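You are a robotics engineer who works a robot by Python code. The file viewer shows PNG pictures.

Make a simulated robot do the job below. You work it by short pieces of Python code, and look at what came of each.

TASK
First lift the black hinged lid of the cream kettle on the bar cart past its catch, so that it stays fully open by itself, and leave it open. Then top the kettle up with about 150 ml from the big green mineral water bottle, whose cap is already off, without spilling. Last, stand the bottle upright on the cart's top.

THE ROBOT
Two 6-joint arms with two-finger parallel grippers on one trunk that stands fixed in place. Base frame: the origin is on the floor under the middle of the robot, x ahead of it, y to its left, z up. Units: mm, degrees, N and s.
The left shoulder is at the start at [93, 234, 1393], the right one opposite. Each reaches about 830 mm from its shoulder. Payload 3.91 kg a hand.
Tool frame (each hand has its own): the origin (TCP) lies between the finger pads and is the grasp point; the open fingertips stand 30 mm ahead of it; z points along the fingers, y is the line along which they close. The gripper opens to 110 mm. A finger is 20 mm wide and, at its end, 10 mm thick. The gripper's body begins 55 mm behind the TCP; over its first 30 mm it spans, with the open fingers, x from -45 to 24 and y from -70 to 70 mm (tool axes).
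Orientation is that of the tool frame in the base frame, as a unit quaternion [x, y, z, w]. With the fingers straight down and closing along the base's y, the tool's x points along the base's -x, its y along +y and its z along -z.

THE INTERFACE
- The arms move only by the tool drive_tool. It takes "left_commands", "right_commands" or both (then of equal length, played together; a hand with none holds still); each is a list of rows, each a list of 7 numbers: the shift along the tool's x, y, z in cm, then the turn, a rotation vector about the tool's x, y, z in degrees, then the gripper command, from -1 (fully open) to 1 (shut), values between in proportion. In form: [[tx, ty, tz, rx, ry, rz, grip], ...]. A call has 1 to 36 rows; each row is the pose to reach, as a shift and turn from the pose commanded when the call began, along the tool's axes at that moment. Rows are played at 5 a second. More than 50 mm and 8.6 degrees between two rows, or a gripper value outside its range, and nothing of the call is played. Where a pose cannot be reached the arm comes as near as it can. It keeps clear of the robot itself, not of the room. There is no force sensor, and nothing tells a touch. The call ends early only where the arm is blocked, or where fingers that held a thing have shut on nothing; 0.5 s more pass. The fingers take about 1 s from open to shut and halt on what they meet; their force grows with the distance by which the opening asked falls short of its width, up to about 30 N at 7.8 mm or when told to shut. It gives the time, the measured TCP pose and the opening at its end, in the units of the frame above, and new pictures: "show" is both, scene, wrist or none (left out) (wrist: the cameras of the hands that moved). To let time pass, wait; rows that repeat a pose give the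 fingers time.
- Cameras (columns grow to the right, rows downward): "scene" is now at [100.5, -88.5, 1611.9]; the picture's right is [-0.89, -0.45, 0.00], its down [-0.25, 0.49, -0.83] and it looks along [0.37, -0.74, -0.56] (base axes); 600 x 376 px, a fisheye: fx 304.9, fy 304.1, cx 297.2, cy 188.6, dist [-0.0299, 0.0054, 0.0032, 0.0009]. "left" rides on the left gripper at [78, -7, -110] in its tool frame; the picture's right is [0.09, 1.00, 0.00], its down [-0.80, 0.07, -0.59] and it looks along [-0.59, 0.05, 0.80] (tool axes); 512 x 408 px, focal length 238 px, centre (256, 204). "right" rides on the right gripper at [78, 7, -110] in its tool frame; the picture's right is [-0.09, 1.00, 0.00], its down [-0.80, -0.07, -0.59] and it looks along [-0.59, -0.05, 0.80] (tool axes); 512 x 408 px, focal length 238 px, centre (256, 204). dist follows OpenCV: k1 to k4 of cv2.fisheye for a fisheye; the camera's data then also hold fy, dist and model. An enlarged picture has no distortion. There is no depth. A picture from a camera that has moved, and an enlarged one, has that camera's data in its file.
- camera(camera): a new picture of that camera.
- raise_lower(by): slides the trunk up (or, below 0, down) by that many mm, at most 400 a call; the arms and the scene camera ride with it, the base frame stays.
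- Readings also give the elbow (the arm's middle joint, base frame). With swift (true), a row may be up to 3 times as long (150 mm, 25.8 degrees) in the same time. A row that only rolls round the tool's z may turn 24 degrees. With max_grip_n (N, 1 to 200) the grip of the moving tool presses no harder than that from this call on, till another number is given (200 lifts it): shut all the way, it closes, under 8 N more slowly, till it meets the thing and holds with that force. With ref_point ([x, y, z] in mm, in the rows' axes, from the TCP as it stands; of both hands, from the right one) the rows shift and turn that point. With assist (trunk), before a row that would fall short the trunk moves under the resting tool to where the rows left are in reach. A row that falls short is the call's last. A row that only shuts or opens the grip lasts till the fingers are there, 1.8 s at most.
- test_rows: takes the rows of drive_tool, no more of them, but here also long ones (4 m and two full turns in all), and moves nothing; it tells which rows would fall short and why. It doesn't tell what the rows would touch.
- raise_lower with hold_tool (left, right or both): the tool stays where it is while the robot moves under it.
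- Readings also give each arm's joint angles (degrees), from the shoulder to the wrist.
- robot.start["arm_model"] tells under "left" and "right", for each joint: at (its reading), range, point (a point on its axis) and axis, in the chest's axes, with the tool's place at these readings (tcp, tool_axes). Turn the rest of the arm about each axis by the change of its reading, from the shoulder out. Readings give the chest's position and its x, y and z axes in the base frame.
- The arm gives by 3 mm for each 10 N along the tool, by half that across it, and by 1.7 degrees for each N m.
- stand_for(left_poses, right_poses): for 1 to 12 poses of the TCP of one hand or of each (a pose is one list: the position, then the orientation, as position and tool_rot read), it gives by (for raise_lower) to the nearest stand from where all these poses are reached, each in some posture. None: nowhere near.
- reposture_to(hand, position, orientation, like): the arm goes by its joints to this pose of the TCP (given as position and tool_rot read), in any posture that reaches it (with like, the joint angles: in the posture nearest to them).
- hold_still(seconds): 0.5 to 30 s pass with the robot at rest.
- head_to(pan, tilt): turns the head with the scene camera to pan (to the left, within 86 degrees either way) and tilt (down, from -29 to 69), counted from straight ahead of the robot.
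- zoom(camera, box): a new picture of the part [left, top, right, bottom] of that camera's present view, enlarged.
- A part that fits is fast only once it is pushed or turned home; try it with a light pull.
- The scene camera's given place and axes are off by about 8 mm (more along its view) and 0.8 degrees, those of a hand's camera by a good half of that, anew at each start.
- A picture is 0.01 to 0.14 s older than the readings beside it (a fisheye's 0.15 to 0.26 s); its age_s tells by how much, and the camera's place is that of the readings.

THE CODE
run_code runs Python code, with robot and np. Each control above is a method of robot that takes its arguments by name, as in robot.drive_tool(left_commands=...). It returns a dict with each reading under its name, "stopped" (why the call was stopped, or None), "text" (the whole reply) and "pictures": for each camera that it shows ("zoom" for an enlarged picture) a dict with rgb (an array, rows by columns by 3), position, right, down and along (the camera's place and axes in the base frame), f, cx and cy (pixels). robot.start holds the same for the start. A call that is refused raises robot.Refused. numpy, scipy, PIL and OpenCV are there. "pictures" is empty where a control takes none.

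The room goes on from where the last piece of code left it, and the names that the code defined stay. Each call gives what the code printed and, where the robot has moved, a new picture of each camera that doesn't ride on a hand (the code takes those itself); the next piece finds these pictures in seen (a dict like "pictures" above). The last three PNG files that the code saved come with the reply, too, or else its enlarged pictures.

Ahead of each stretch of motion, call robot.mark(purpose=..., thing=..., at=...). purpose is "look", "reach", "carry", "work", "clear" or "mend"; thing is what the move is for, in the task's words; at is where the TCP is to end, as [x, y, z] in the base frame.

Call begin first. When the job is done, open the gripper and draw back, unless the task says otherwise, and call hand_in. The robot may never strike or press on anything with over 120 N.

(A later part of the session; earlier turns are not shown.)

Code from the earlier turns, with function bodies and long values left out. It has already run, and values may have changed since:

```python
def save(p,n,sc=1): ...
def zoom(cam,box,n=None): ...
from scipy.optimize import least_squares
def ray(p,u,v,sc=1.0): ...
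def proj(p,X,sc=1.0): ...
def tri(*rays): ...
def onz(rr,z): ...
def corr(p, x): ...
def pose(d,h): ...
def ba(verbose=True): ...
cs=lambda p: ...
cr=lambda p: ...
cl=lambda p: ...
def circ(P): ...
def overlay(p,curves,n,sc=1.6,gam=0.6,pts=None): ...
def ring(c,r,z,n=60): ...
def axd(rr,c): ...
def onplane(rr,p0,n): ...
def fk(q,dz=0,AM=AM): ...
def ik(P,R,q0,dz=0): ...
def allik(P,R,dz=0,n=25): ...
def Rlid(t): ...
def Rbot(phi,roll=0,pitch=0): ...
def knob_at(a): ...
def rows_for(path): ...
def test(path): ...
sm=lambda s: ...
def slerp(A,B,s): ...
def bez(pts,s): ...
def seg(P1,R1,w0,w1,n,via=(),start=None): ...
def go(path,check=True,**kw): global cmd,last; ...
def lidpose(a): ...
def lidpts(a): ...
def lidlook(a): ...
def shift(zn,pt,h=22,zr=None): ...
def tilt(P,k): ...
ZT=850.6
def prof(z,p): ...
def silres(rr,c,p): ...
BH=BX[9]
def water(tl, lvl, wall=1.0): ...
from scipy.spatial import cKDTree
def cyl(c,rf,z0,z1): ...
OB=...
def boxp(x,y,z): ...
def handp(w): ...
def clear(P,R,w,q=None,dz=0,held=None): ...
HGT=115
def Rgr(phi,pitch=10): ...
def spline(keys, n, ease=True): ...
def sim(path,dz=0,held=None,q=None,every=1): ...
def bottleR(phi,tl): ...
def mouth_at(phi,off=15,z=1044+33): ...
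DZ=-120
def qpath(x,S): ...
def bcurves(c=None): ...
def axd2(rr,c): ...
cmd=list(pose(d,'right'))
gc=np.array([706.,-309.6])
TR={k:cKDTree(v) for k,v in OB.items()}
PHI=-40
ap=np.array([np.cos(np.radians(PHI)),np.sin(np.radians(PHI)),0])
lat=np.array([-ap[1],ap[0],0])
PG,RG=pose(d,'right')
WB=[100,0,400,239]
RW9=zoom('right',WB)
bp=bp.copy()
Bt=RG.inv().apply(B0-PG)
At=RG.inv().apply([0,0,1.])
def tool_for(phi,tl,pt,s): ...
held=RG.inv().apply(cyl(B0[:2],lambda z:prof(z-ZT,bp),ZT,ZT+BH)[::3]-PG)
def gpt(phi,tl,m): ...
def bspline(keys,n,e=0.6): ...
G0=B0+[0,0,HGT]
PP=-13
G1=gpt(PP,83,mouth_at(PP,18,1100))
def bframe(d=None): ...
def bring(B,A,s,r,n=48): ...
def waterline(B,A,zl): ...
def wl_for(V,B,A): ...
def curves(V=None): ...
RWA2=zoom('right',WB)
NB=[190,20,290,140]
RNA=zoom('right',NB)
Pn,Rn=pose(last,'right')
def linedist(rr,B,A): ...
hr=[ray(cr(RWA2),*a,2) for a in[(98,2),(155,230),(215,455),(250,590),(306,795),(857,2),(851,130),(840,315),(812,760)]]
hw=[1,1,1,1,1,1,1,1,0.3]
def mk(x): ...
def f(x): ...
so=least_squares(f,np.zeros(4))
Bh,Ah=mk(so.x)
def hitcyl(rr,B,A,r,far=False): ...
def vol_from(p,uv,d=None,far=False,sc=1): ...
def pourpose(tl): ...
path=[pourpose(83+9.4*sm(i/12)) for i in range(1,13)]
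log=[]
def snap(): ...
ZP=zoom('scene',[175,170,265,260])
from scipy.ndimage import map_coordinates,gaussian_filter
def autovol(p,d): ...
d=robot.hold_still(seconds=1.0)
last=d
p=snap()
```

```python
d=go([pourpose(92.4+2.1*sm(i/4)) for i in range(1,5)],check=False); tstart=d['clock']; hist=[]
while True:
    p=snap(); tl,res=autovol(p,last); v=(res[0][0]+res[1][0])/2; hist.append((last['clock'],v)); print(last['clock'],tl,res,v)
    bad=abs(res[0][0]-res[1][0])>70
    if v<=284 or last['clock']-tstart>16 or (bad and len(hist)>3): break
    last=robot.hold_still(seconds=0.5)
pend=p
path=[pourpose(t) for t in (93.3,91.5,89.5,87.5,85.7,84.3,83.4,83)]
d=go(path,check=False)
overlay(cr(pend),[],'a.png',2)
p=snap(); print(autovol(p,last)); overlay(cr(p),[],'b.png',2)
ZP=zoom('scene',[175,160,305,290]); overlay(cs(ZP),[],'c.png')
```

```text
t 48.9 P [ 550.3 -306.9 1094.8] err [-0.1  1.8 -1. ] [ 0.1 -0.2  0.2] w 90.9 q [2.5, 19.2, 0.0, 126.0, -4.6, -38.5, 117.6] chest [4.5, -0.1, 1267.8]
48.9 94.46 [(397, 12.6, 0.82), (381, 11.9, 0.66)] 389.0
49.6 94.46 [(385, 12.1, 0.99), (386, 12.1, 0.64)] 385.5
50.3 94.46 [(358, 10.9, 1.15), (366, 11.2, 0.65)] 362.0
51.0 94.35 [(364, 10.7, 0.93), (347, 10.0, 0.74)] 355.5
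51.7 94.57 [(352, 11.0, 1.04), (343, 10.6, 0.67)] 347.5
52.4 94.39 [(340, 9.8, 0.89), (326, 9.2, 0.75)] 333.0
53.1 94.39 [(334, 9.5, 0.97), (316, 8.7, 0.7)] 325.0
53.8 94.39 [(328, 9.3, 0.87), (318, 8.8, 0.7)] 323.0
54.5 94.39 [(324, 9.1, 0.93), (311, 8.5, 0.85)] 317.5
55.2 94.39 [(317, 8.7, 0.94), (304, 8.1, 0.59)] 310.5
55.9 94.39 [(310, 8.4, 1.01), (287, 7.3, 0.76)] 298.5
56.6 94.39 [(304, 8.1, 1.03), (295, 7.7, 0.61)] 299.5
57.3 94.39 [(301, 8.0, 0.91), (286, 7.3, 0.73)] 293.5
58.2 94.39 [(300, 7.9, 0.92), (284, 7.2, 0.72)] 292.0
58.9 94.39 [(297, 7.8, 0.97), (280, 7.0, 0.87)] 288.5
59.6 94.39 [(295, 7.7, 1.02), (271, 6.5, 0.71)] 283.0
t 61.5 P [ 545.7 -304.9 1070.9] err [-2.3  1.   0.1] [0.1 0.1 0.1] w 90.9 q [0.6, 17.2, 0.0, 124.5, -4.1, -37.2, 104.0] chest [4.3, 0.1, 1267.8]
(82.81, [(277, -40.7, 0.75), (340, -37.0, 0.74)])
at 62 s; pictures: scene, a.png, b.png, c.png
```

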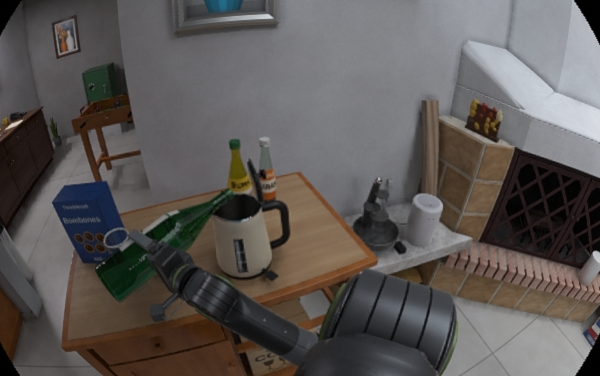

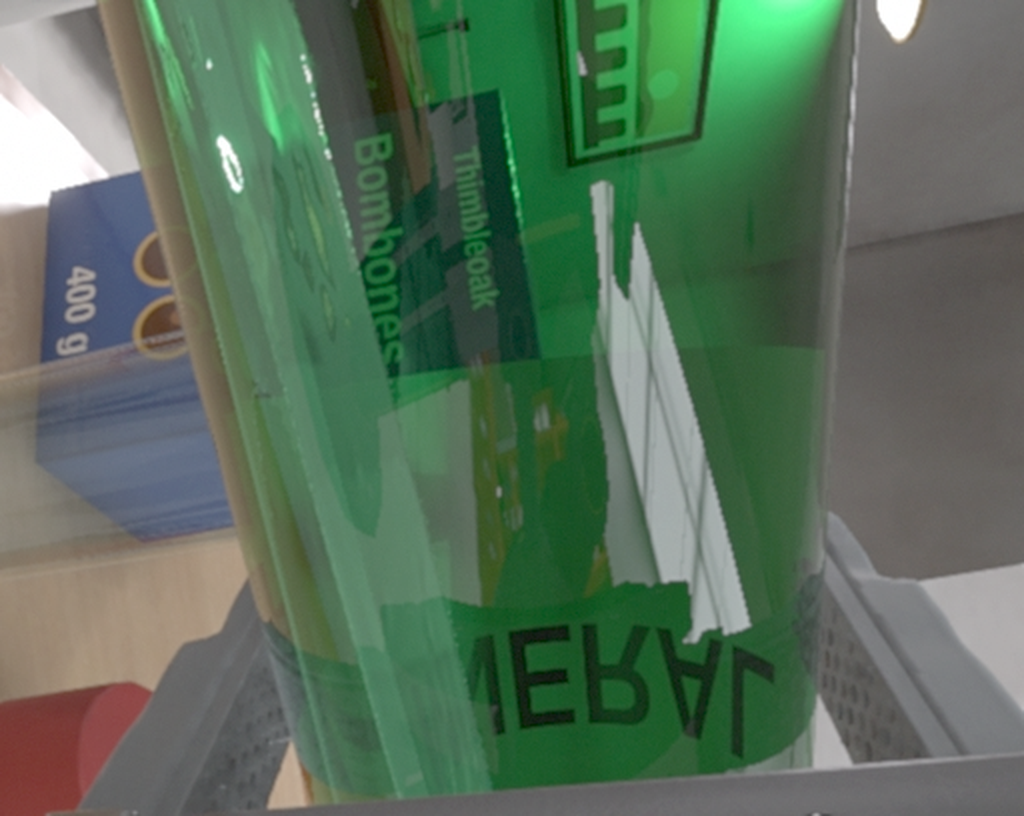

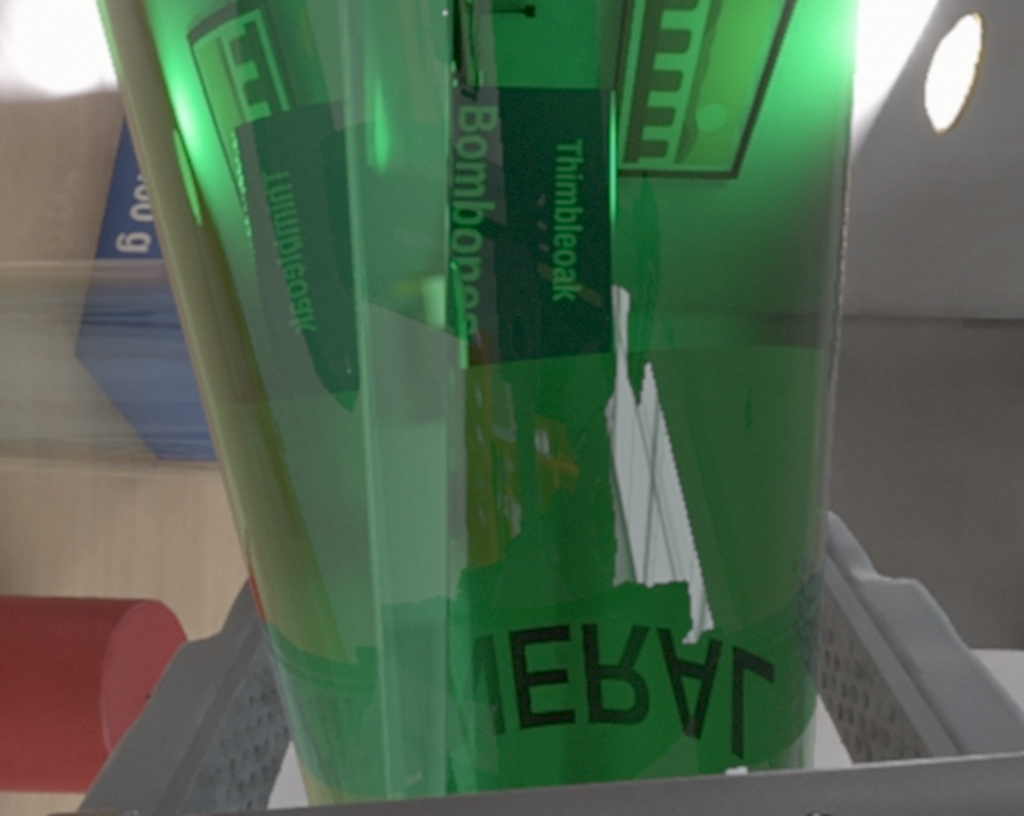

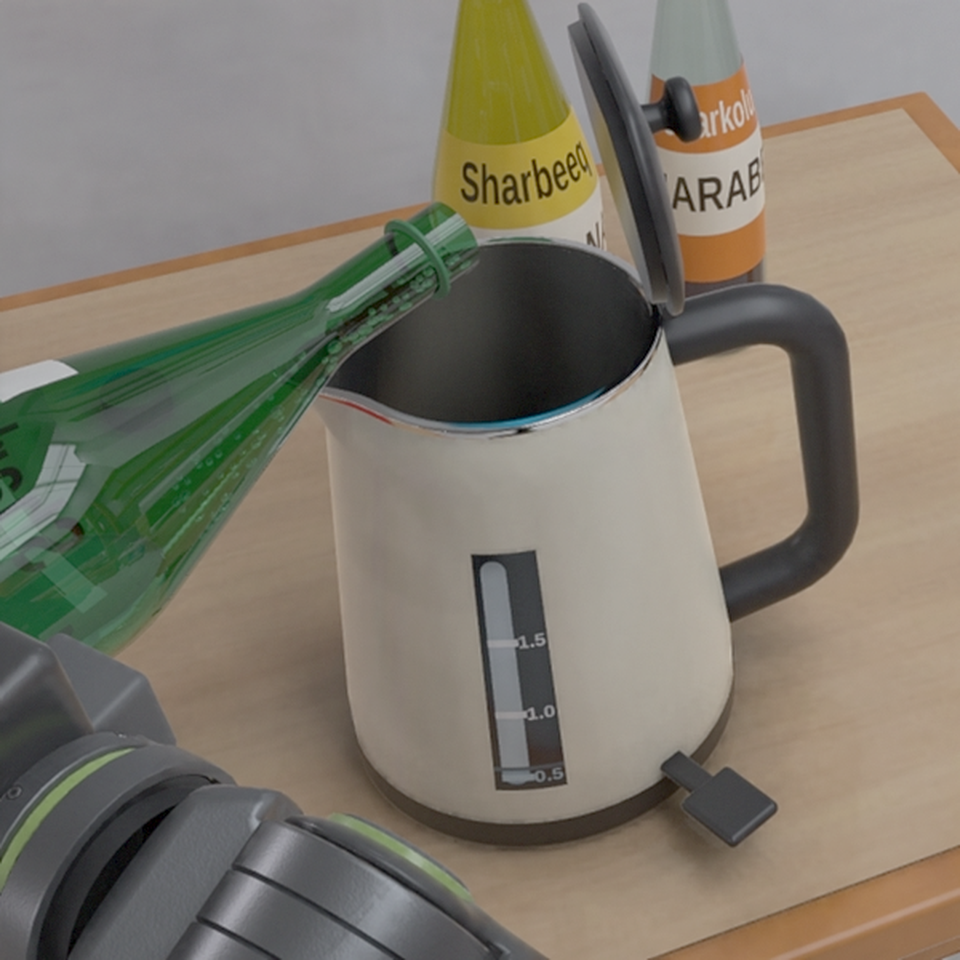

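```python
dpre={'right_position':Pn,'right_tool_rot':Rn.as_quat()}
print('before',autovol(RWA2,dpre))
p=snap(); print('after',autovol(p,last)); overlay(cr(p),[],'a.png',2)
ZG=zoom('scene',[222,235,262,275]); overlay(cs(ZG),[],'b.png')
ZA2=zoom('scene',[85,125,285,325]); overlay(cs(ZA2),[],'c.png')
```

```text
before (82.59, [(425, -33.3, 1.08), (443, -32.4, 1.86)])
after (82.81, [(280, -40.5, 0.8), (345, -36.7, 0.79)])
at 62 s; pictures: a.png, b.png, c.png
```

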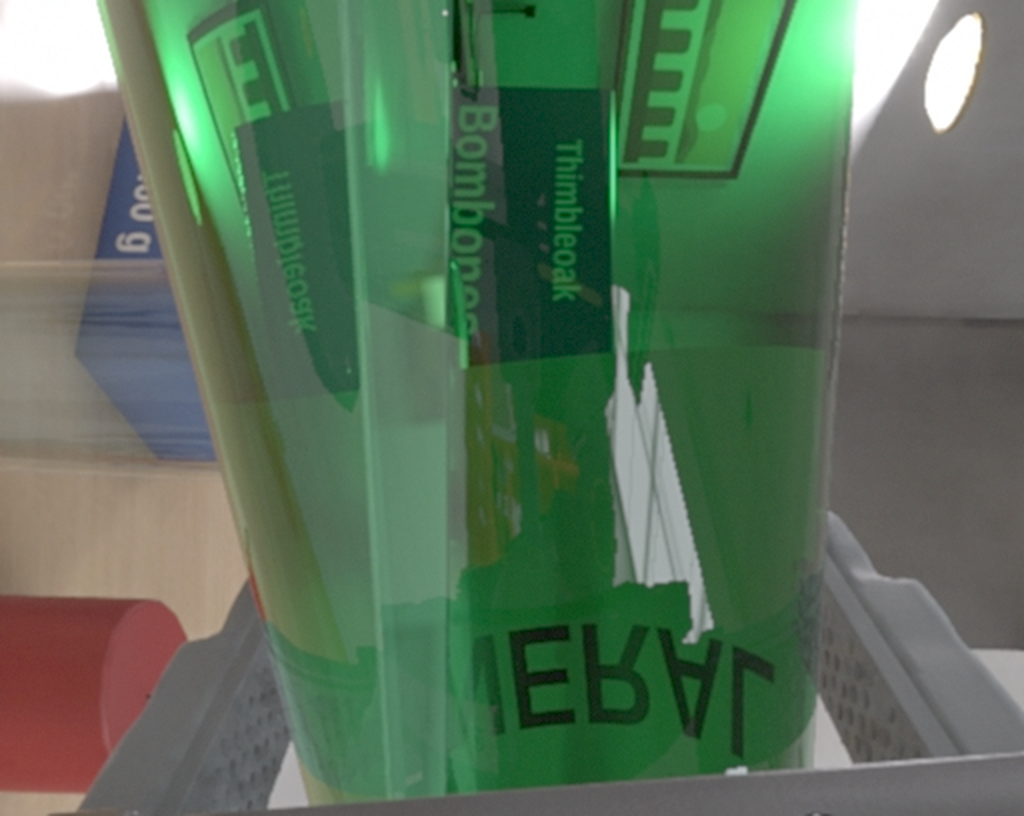

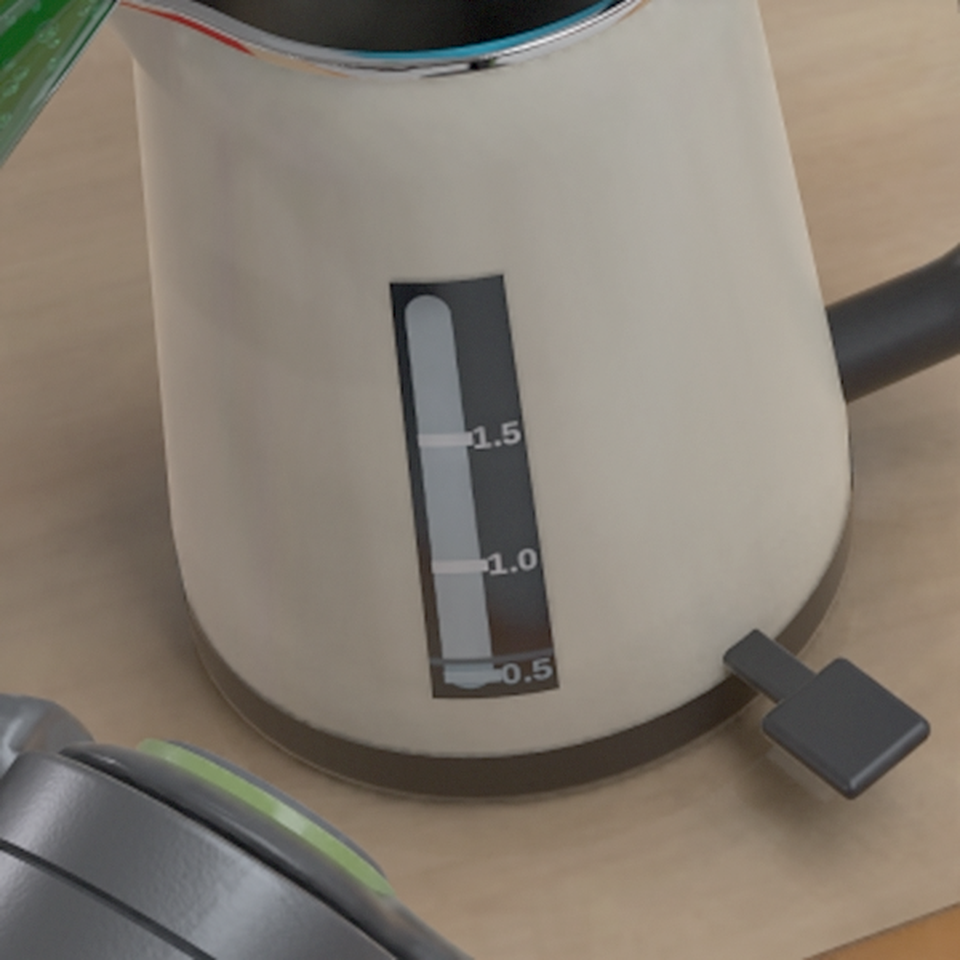

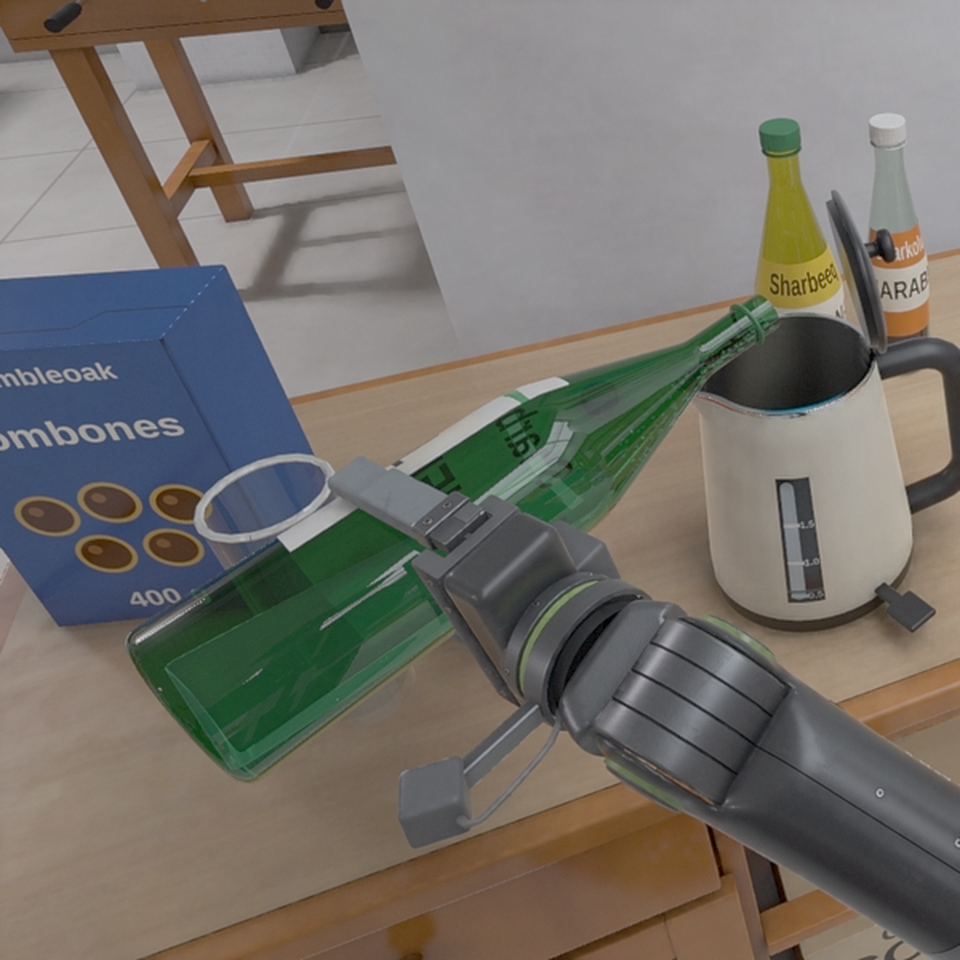

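```python
print([vol_from(p,a,far=True,sc=2) for a in[(449,500),(451,760)]])
RNB=zoom('right',NB); overlay(cr(RNB),[],'a.png',2)
ZBB=zoom('scene',[92,255,142,305]); overlay(cs(ZBB),[],'b.png')
```

```text
[(92, np.float64(1050.9), 276, np.float64(82.81)), (152, np.float64(1050.5), 271, np.float64(82.81))]
at 62 s; pictures: a.png, b.png
```

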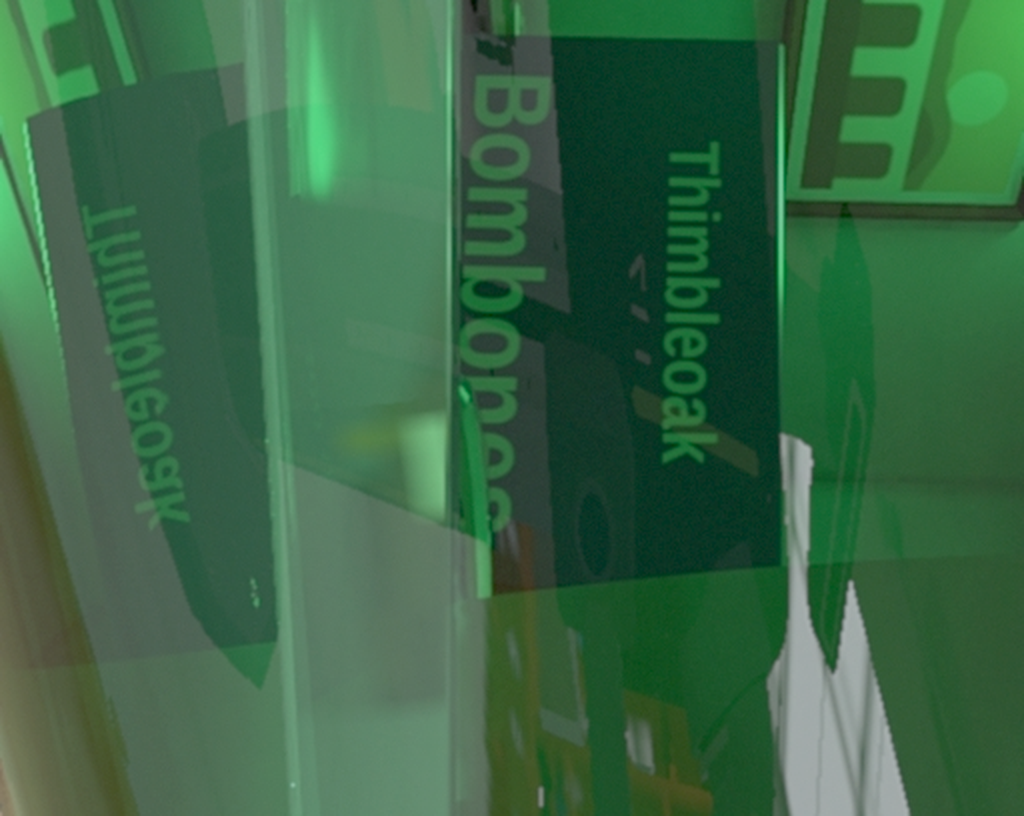

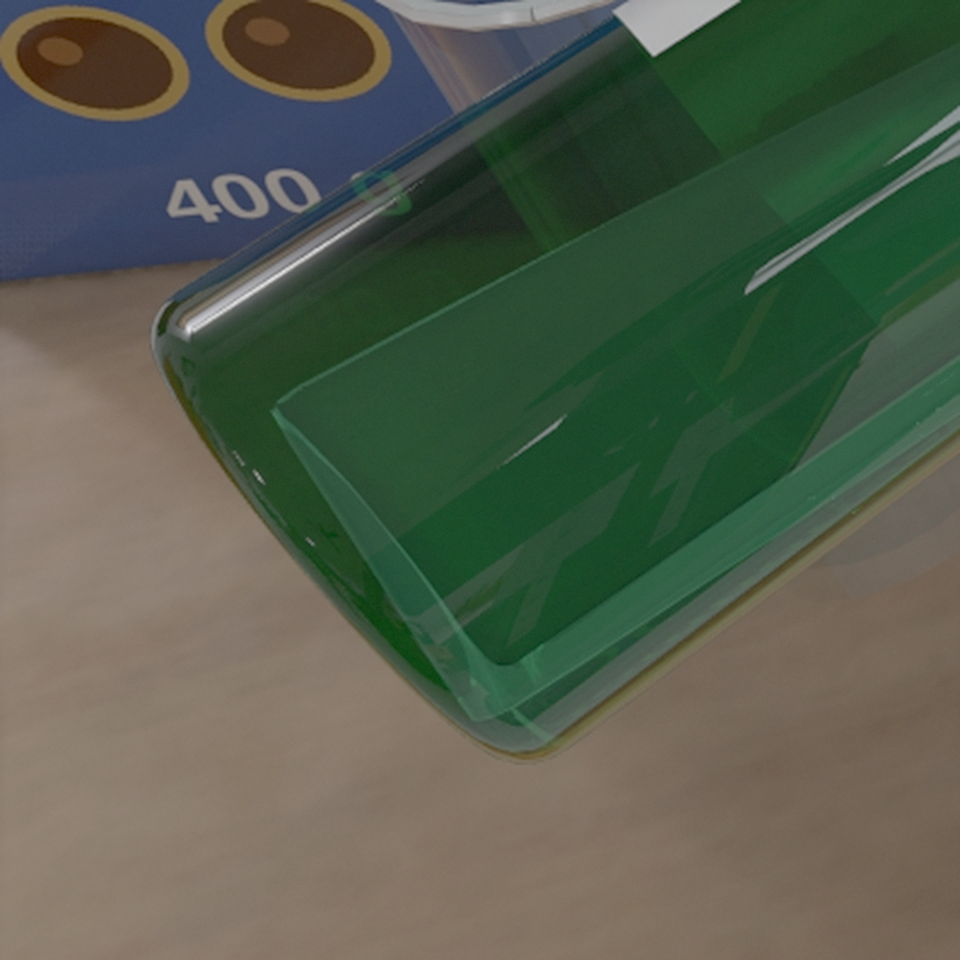

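```python
for a in [(243,2),(264,400),(287,810)]: print('near',vol_from(RNB,a,sc=2))
for a in [(460,50),(458,400),(458,810)]: print('far',vol_from(RNB,a,far=True,sc=2))
P,R=pose(last,'right'); B=P+R.apply(Bh);A=R.apply(Ah)
for a in[(272,411),(473,716)]: W=onz(ray(cs(ZBB),*a,1.6),1051.5); print((W-B)@A,np.linalg.norm(np.cross(W-B,A)))
overlay(cs(ZBB),[(bring(B,A,s,r_),c) for s,r_,c in((0,42,'red'),(4,42,'yellow'),(8,45.7,'cyan'))],'a.png')
```

```text
near (36, np.float64(1051.9), 293, np.float64(82.81))
near (52, np.float64(1051.5), 287, np.float64(82.81))
near (71, np.float64(1051.1), 280, np.float64(82.81))
far (22, np.float64(1052.5), 304, np.float64(82.81))
far (49, np.float64(1051.9), 293, np.float64(82.81))
far (87, np.float64(1051.3), 284, np.float64(82.81))
1.6483916981579587 37.53575250596062
2.1204971679790865 46.85717592252349
at 62 s; pictures: a.png
```

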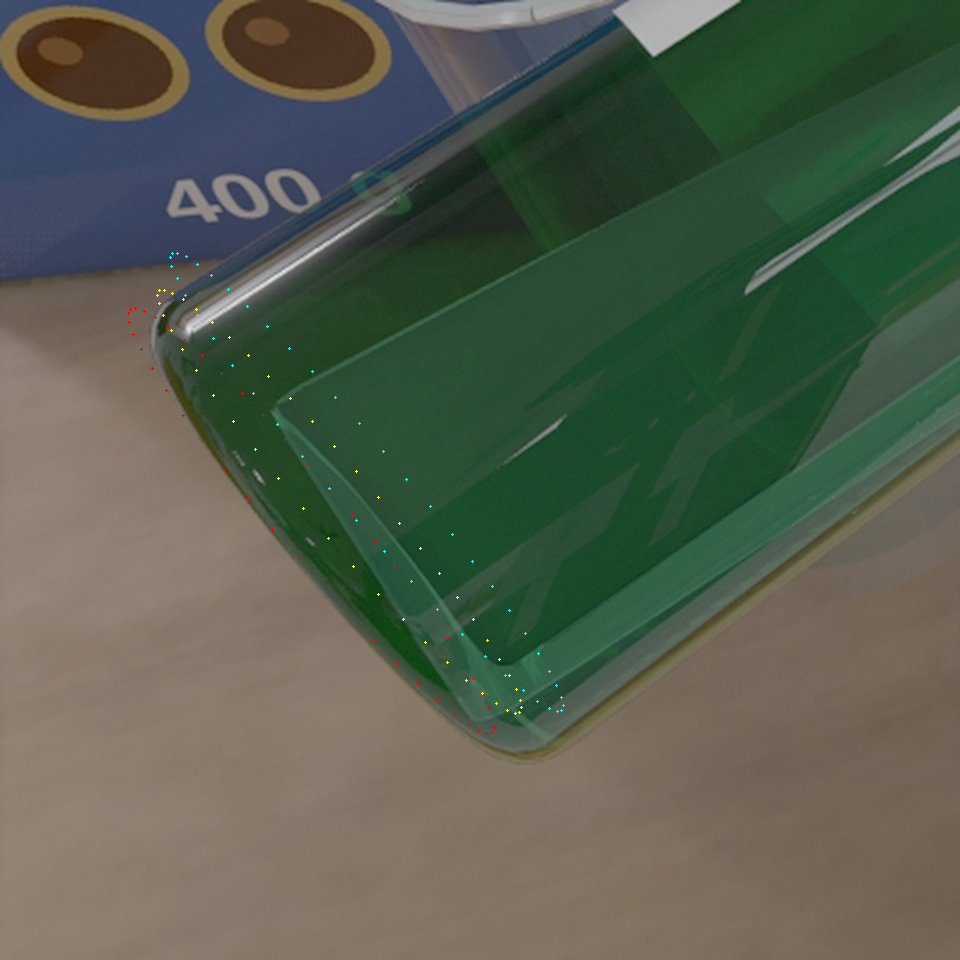

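```python
G2=np.array([793,-219,G0[2]-0.3])
keys=[(0,*G1,PP,83),(1.5,578,-275,1108,PP,60),(2.9,655,-212,1118,-13,27),(4.1,742,-195,1078,-22,4),(5.3,G2[0]-4,G2[1]+4,G2[2]+38,PHI+3,0),(6.3,*G2,PHI,0)]
path=bspline(keys,32,e=0.8); sim(path,DZ,held,every=4)
robot.mark(purpose='carry',thing='big green mineral water bottle',at=path[-1][0].tolist())
d=go(path)
RWE=zoom('right',WB); overlay(cr(RWE),[],'a.png',2)
ZE=zoom('scene',[30,170,170,310]); overlay(cs(ZE),[(ring(G2,45.7,ZT),'red'),(ring(gc,36.8,1037),'yellow')],'b.png')
```

```text
1 [ 548.1 -305.3 1072.6] [  1.5  17.2 123.7  -4.  -37.5 103.2] 0.0 {'glass': 66, 'kettle': 42, 'low': 150}
5 [ 551.2 -297.8 1087.6] [  3.9  16.3 125.6  -3.4 -42.9  95.7] 0.0 {'glass': 69, 'kettle': 68, 'low': 165}
9 [ 564.8 -277.9 1105.7] [  9.2  11.8 126.4  -4.4 -51.1  78.7] 0.0 {'glass': 68, 'low': 163}
13 [ 608.3 -232.8 1115.9] [ 18.4   0.1 119.8 -13.  -56.2  50.8] 0.0 {'glass': 58, 'low': 148}
17 [ 685.  -199.  1107.3] [ 29.4  -5.8 100.9 -29.4 -52.4  34.8] 0.0 {'glass': 40, 'low': 134}
21 [ 753.5 -195.  1055.8] [ 39.5  -6.8  72.1 -58.  -49.   54.1] 0.0 {'glass': 41, 'low': 88}
25 [ 782.1 -209.8  998.4] [ 48.6  -5.6  44.4 -75.9 -53.3  81.4] 0.0 {'glass': 36, 'low': 32}
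29 [ 785.3 -212.5  972.6] [ 52.2  -5.3  32.3 -81.2 -54.4  92.5] 0.0 {'glass': 35, 'box': 68, 'low': 6}
32 [ 785.6 -212.8  965.3] [ 53.3  -5.3  28.9 -82.6 -54.4  95.5] 0.0 {'glass': 36, 'box': 67, 'low': 0}
t 68.7 P [ 786.2 -210.   966.6] err [0.6 2.8 1.3] [ 0.1 -0.  -0.1] w 90.9 q [51.8, -5.7, 0.0, 32.4, -82.0, -54.8, 93.5] chest [5.5, 1.7, 1267.3]
at 69 s; pictures: scene, a.png, b.png
```

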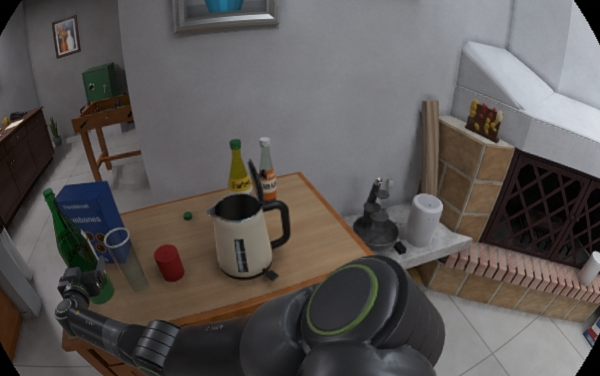

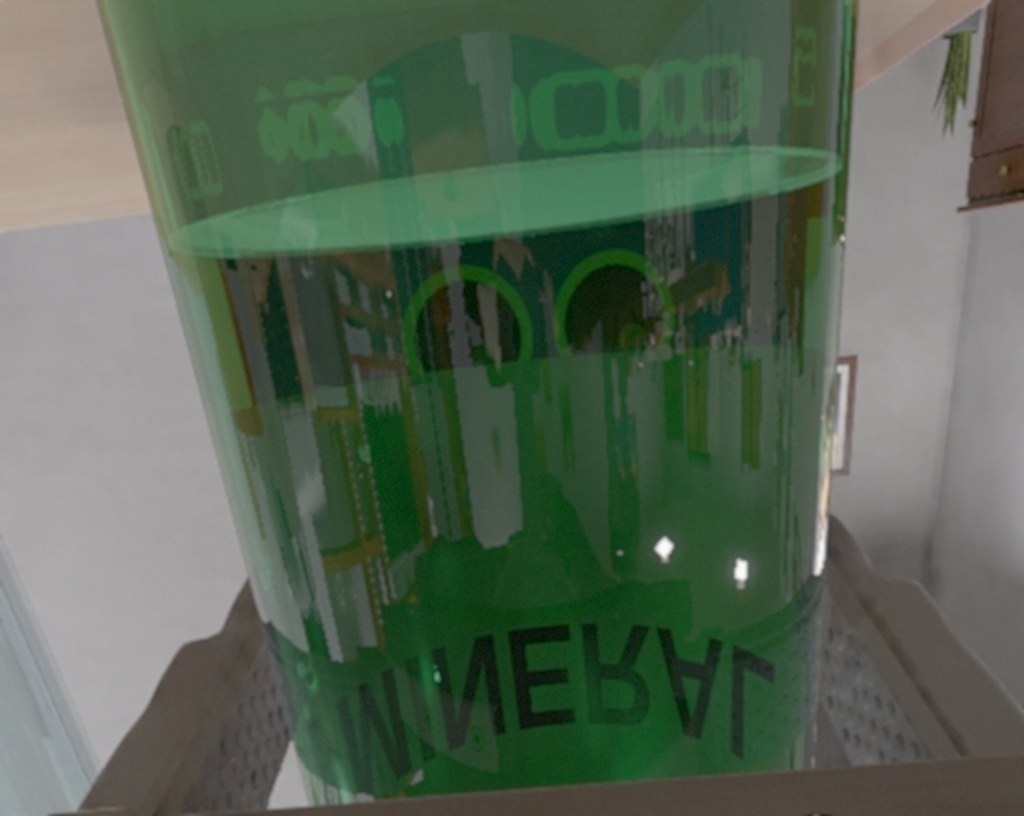

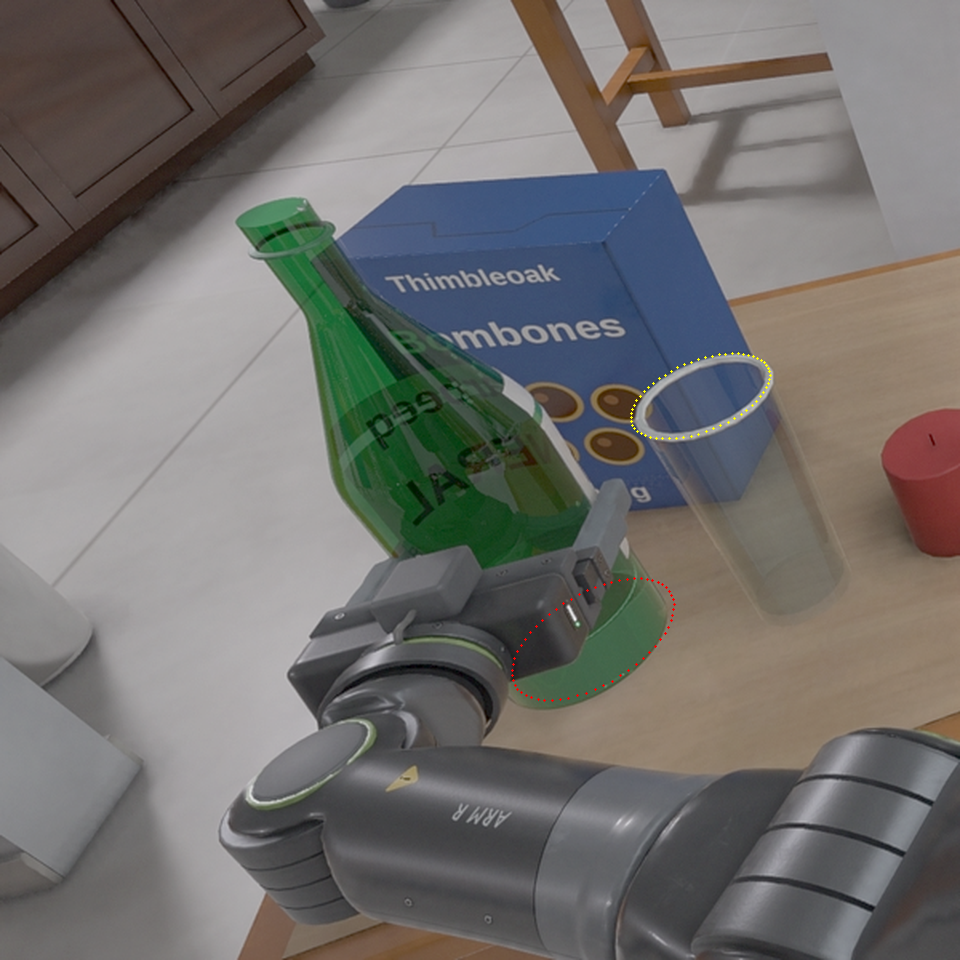

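```python
def lev(p,P,R,near,far):
    B=P+R.apply(Bh);A=R.apply(Ah)
    return [round(float((hitcyl(ray(cr(p),*a,2),B,A,44.7)-B)@A),1) for a in near],[round(float((hitcyl(ray(cr(p),*a,2),B,A,44.7,True)-B)@A),1) for a in far]
a=lev(RW9,PG,RG,[(350,451),(520,440),(700,412)],[(400,384),(520,370),(680,357)])
b=lev(RWE,*pose(last,'right'),[(350,187),(520,163),(700,147)],[(350,253),(520,236),(700,210)])
print(a,b,(np.mean(a)-np.mean(b))*np.pi*44.7**2/1000)
```

```text
([71.6, 71.7, 71.4], [71.0, 71.4, 71.3]) ([45.3, 45.2, 45.1], [46.0, 45.7, 45.7]) 162.5790880089709
at 69 s; pictures: none, as the robot has not moved
```

```python
P0_,R0__=cmd
Pend=P0_-100*ap+[0,0,35]
path=[(P0_-[0,0,0.5],R0__,110)]
robot.mark(purpose='clear',thing='big green mineral water bottle',at=Pend.tolist())
back=seg(Pend,Rgr(-28),110,110,8,via=[P0_-60*ap+[0,0,3]])
back=[(P,slerp(R0__,Rgr(-26),max(0,(np.linalg.norm(P-P0_)-25)/81)),w) for P,R,w in back]
OB['bottle']=cyl(G2[:2],lambda z:prof(z-ZT,bp),851,ZT+BH); TR['bottle']=cKDTree(OB['bottle'])
sim(back,DZ); test(back)
d=go([(P0_,R0__,110)]+back)
ZE=zoom('scene',[20,120,320,376]); overlay(cs(ZE),[],'a.png')
ZE2=zoom('scene',[190,150,320,290]); overlay(cs(ZE2),[(lidpts(81),'red')],'b.png')
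RE=robot.camera(camera='right')['pictures']['right']; overlay(cr(RE),[],'c.png',2)
```

```text
1 [ 781.7 -209.5  965.6] [ 52.   -5.8  31.4 -82.3 -54.8  94. ] 0.0 {'glass': 20, 'bottle': 9, 'low': 28}
2 [ 771.6 -201.1  966.9] [ 49.3  -7.1  36.8 -81.9 -55.7  90.6] 0.0 {'glass': 20, 'bottle': 9, 'low': 29}
3 [ 758.1 -189.7  970.1] [ 44.7  -8.7  45.7 -81.  -54.6  84.6] 0.0 {'glass': 21, 'bottle': 9, 'low': 32}
4 [ 743.5 -177.5  975.5] [ 39.8 -10.5  55.1 -79.4 -51.7  77.4] 0.0 {'glass': 26, 'bottle': 13, 'low': 38}
5 [ 729.9 -166.1  983. ] [ 35.9 -12.3  62.7 -77.1 -48.9  70.6] 0.0 {'glass': 33, 'bottle': 20, 'low': 45}
6 [ 719.  -156.9  991. ] [ 33.1 -13.8  68.6 -74.5 -46.6  64.6] 0.0 {'glass': 40, 'bottle': 27, 'low': 53}
7 [ 711.7 -150.8  997.6] [ 31.3 -14.9  72.4 -72.3 -45.2  60.1] 0.0 {'glass': 46, 'bottle': 32, 'low': 60}
8 [ 709.  -148.5 1000.3] [ 30.7 -15.2  73.8 -71.4 -44.7  58.4] 0.0 {'glass': 48, 'bottle': 34, 'low': 62}
right hand would fall short: row 7, 8 (row 7: the arm would meet the robot's body; short by 4.0 mm and 1.0 degrees; the last pose is in reach with the trunk moved by -100.0 mm; with assist the robot looks for a place from which the rows are in reach)
Traceback (most recent call last):
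  File "code47", line 9, in <module>
    d=go([(P0_,R0__,110)]+back)
  File "code16", line 7, in go
    if 'would fall short' in tx: raise RuntimeError(tx)
                                 ^^^^^^^^^^^^^^^^^^^^^^
RuntimeError: right hand would fall short: row 8, 9 (row 8: the arm would meet the robot's body; short by 6.0 mm and 1.0 degrees; the last pose is in reach with the trunk moved by -100.0 mm; with assist the robot looks for a place from which the rows are in reach)
at 69 s; pictures: scene
```

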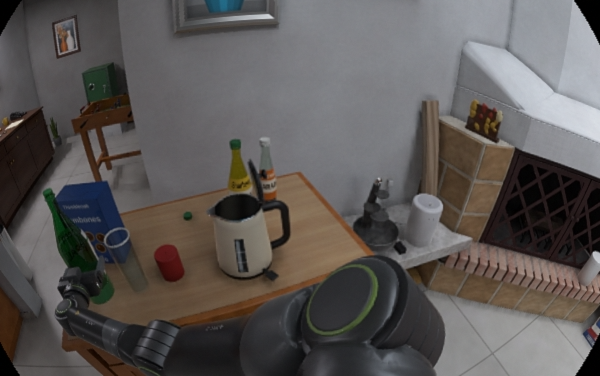

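```python
keys=[(0,*P0_,PHI,10,110),(1,*(P0_-40*ap+[0,0,4]),-36,10,110),(2,*(P0_-82*ap-3*lat+[0,0,30]),-24,10,110),(3.2,675,-160,1065,-7,10,110)]
back=spline(keys,11); sim(back,DZ); test(back)
```

```text
1 [ 780.3 -208.   965.5] [ 51.4  -5.9  32.6 -82.2 -54.6  93. ] 0.0 {'glass': 20, 'bottle': 9, 'low': 27}
2 [ 772.9 -201.6  966.2] [ 48.7  -6.9  37.7 -81.7 -54.4  89.7] 0.0 {'glass': 21, 'bottle': 8, 'low': 28}
3 [ 763.6 -194.   967.6] [ 45.5  -8.   43.8 -81.  -53.5  85.6] 0.0 {'glass': 22, 'bottle': 8, 'low': 30}
4 [ 753.  -185.4  969.8] [ 42.   -9.2  50.3 -80.1 -52.   81. ] 0.0 {'glass': 23, 'bottle': 9, 'low': 32}
5 [ 741.2 -174.6  976.5] [ 37.9 -10.7  58.4 -77.6 -48.8  74. ] 0.0 {'glass': 29, 'bottle': 11, 'low': 39}
6 [ 728.7 -165.   987.6] [ 33.8 -11.9  67.3 -72.1 -44.5  64.3] 0.0 {'glass': 35, 'bottle': 16, 'low': 50}
7 [ 715.9 -161.9 1000.6] [ 30.1 -12.4  75.7 -63.8 -41.1  53.1] 0.0 {'glass': 35, 'bottle': 23, 'low': 63}
8 [ 703.5 -160.9 1016.8] [ 27.3 -12.4  83.3 -53.4 -39.5  40.8] 0.0 {'glass': 36, 'bottle': 30, 'low': 79}
9 [ 692.1 -160.3 1034.7] [ 25.5 -12.1  90.  -42.6 -39.9  29.2] 0.0 {'glass': 36, 'bottle': 37, 'low': 97}
10 [ 682.3 -160.1 1051.6] [ 24.5 -11.5  95.4 -33.4 -41.7  20.1] 0.0 {'glass': 38, 'bottle': 44, 'low': 114}
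11 [ 675. -160. 1065.] [ 24.1 -10.9  99.2 -26.9 -43.8  14.1] 0.0 {'glass': 42, 'bottle': 51, 'low': 127}
right hand would fall short: row 9, 10 (row 9: the arm would meet the robot's body; short by 9.0 mm and 2.0 degrees; another posture of the arm reaches the last pose; with assist the robot looks for a place from which the rows are in reach)
at 69 s; pictures: scene
```

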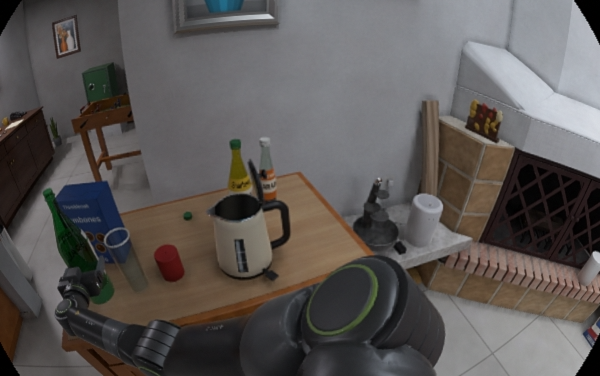

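```python
keys=[(0,*P0_,PHI,10,110),(1,*(P0_-40*ap+[0,0,6]),-36,10,110),(2,*(P0_-80*ap-4*lat+[0,0,45]),-23,10,110),(3.4,678,-172,1115,-7,10,110)]
back=spline(keys,12); sim(back,DZ,every=2)
robot.mark(purpose='clear',thing='big green mineral water bottle',at=back[-1][0].tolist())
d=go([(P0_,R0__,110)]+back)
ZE=zoom('scene',[20,120,320,376]); overlay(cs(ZE),[],'a.png')
ZE2=zoom('scene',[190,150,320,290]); overlay(cs(ZE2),[(lidpts(81),'red')],'b.png')
RE=robot.camera(camera='right')['pictures']['right']; overlay(cr(RE),[],'c.png',2)
```

```text
1 [ 780.4 -208.1  965.5] [ 51.4  -5.9  32.4 -82.2 -54.6  93.1] 0.0 {'glass': 20, 'bottle': 9, 'low': 28}
3 [ 764.7 -194.7  968.4] [ 45.9  -7.8  43.3 -81.  -53.7  85.9] 0.0 {'glass': 22, 'bottle': 8, 'low': 30}
5 [ 743.6 -177.2  979.7] [ 38.6 -10.3  58.  -77.2 -49.4  74. ] 0.0 {'glass': 27, 'bottle': 11, 'low': 42}
7 [ 720.1 -164.5 1013. ] [ 31.3 -11.9  76.4 -61.8 -42.4  51.1] 0.0 {'glass': 33, 'bottle': 19, 'low': 75}
9 [ 699.2 -165.4 1055.4] [ 28.1 -11.2  90.6 -42.  -43.4  28.9] 0.0 {'glass': 32, 'bottle': 34, 'low': 117}
11 [ 683.3 -169.5 1098.6] [ 28.4  -9.1 100.4 -27.4 -49.7  15.4] 0.0 {'glass': 55, 'bottle': 54, 'low': 161}
12 [ 678. -172. 1115.] [ 29.   -7.8 103.5 -23.  -52.8  12.2] 0.0 {'glass': 68, 'bottle': 62, 'low': 177}
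t 72.9 P [ 678.2 -170.2 1113.2] err [ 0.2  1.8 -1.8] [ 0.1  0.2 -0.3] w 110.0 q [28.3, -8.5, 0.0, 104.7, -23.5, -53.2, 11.9] chest [5.4, 1.3, 1267.2]
at 73 s; pictures: scene, a.png, b.png, c.png
```

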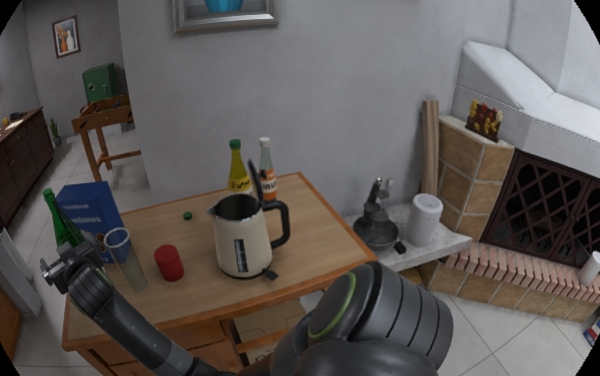

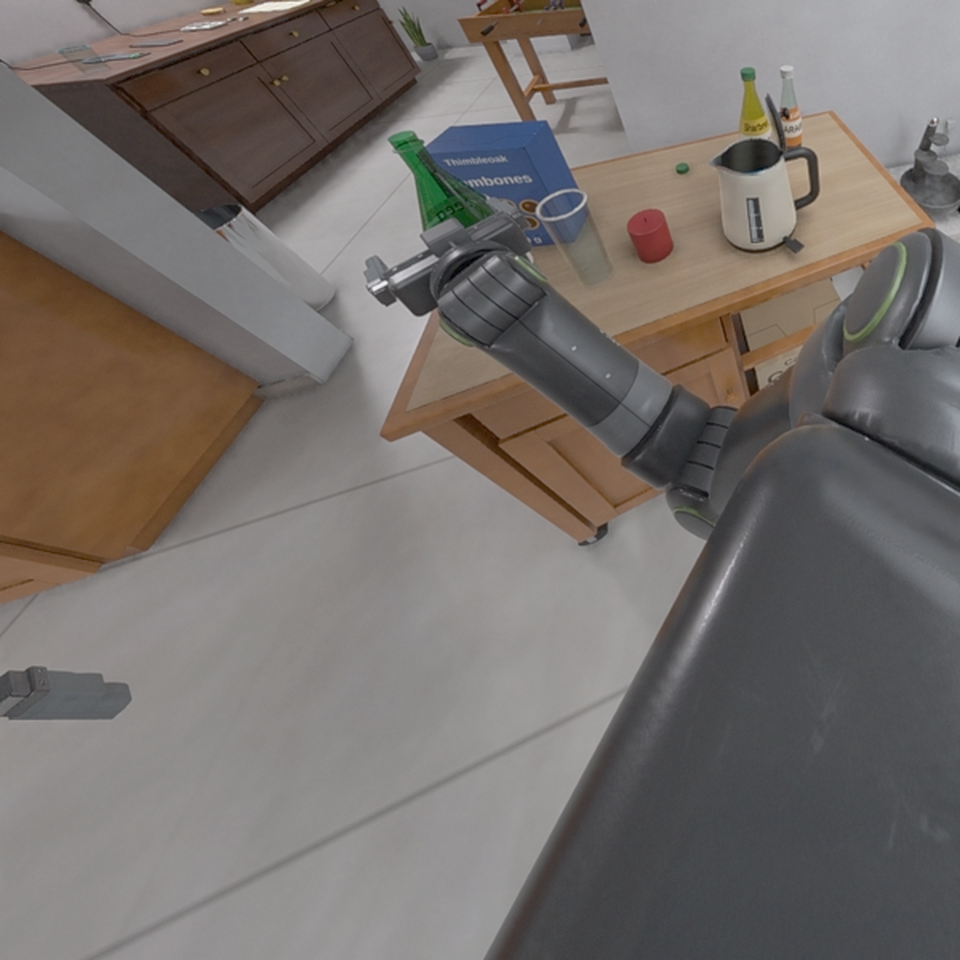

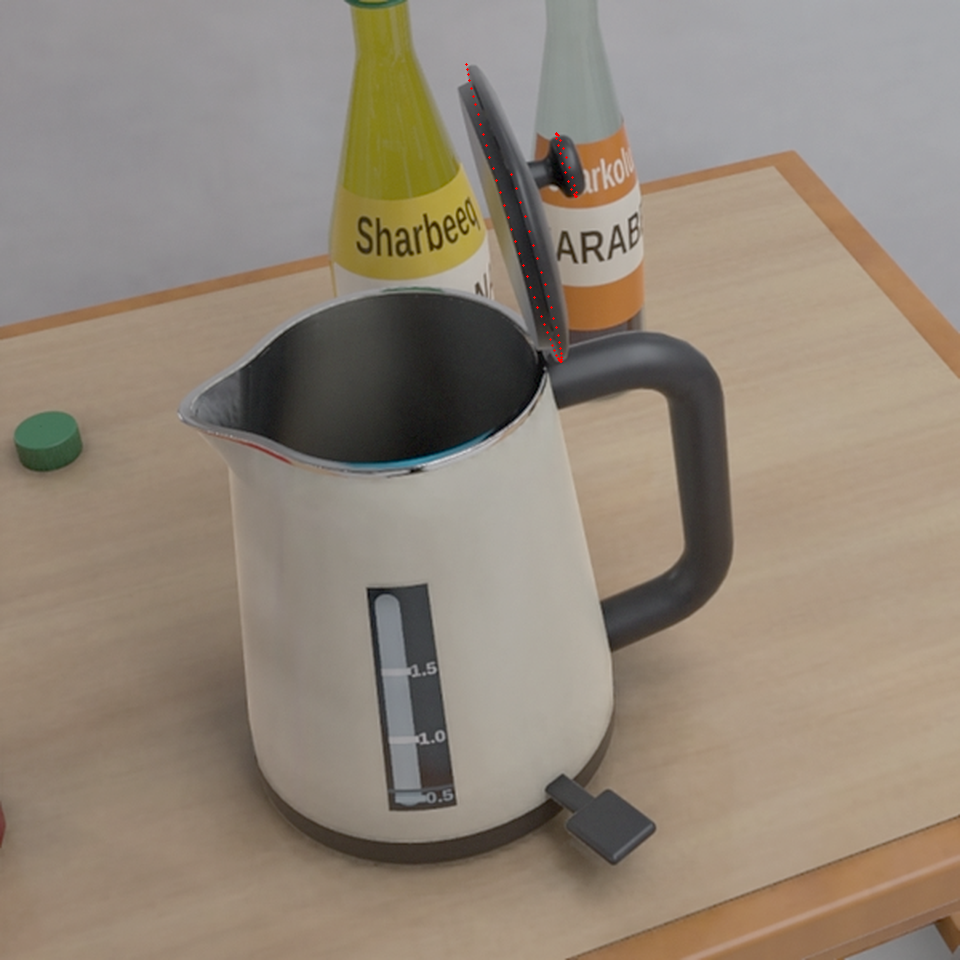

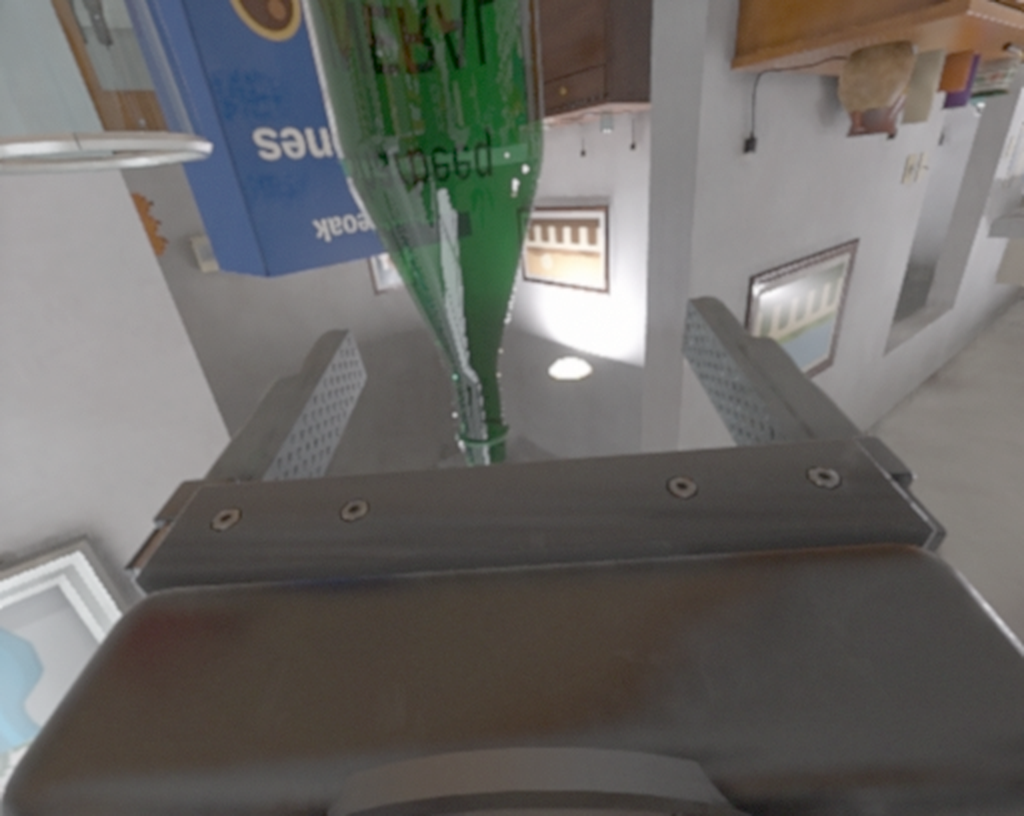

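Request:
hand_in()

```text
Handed in.
```

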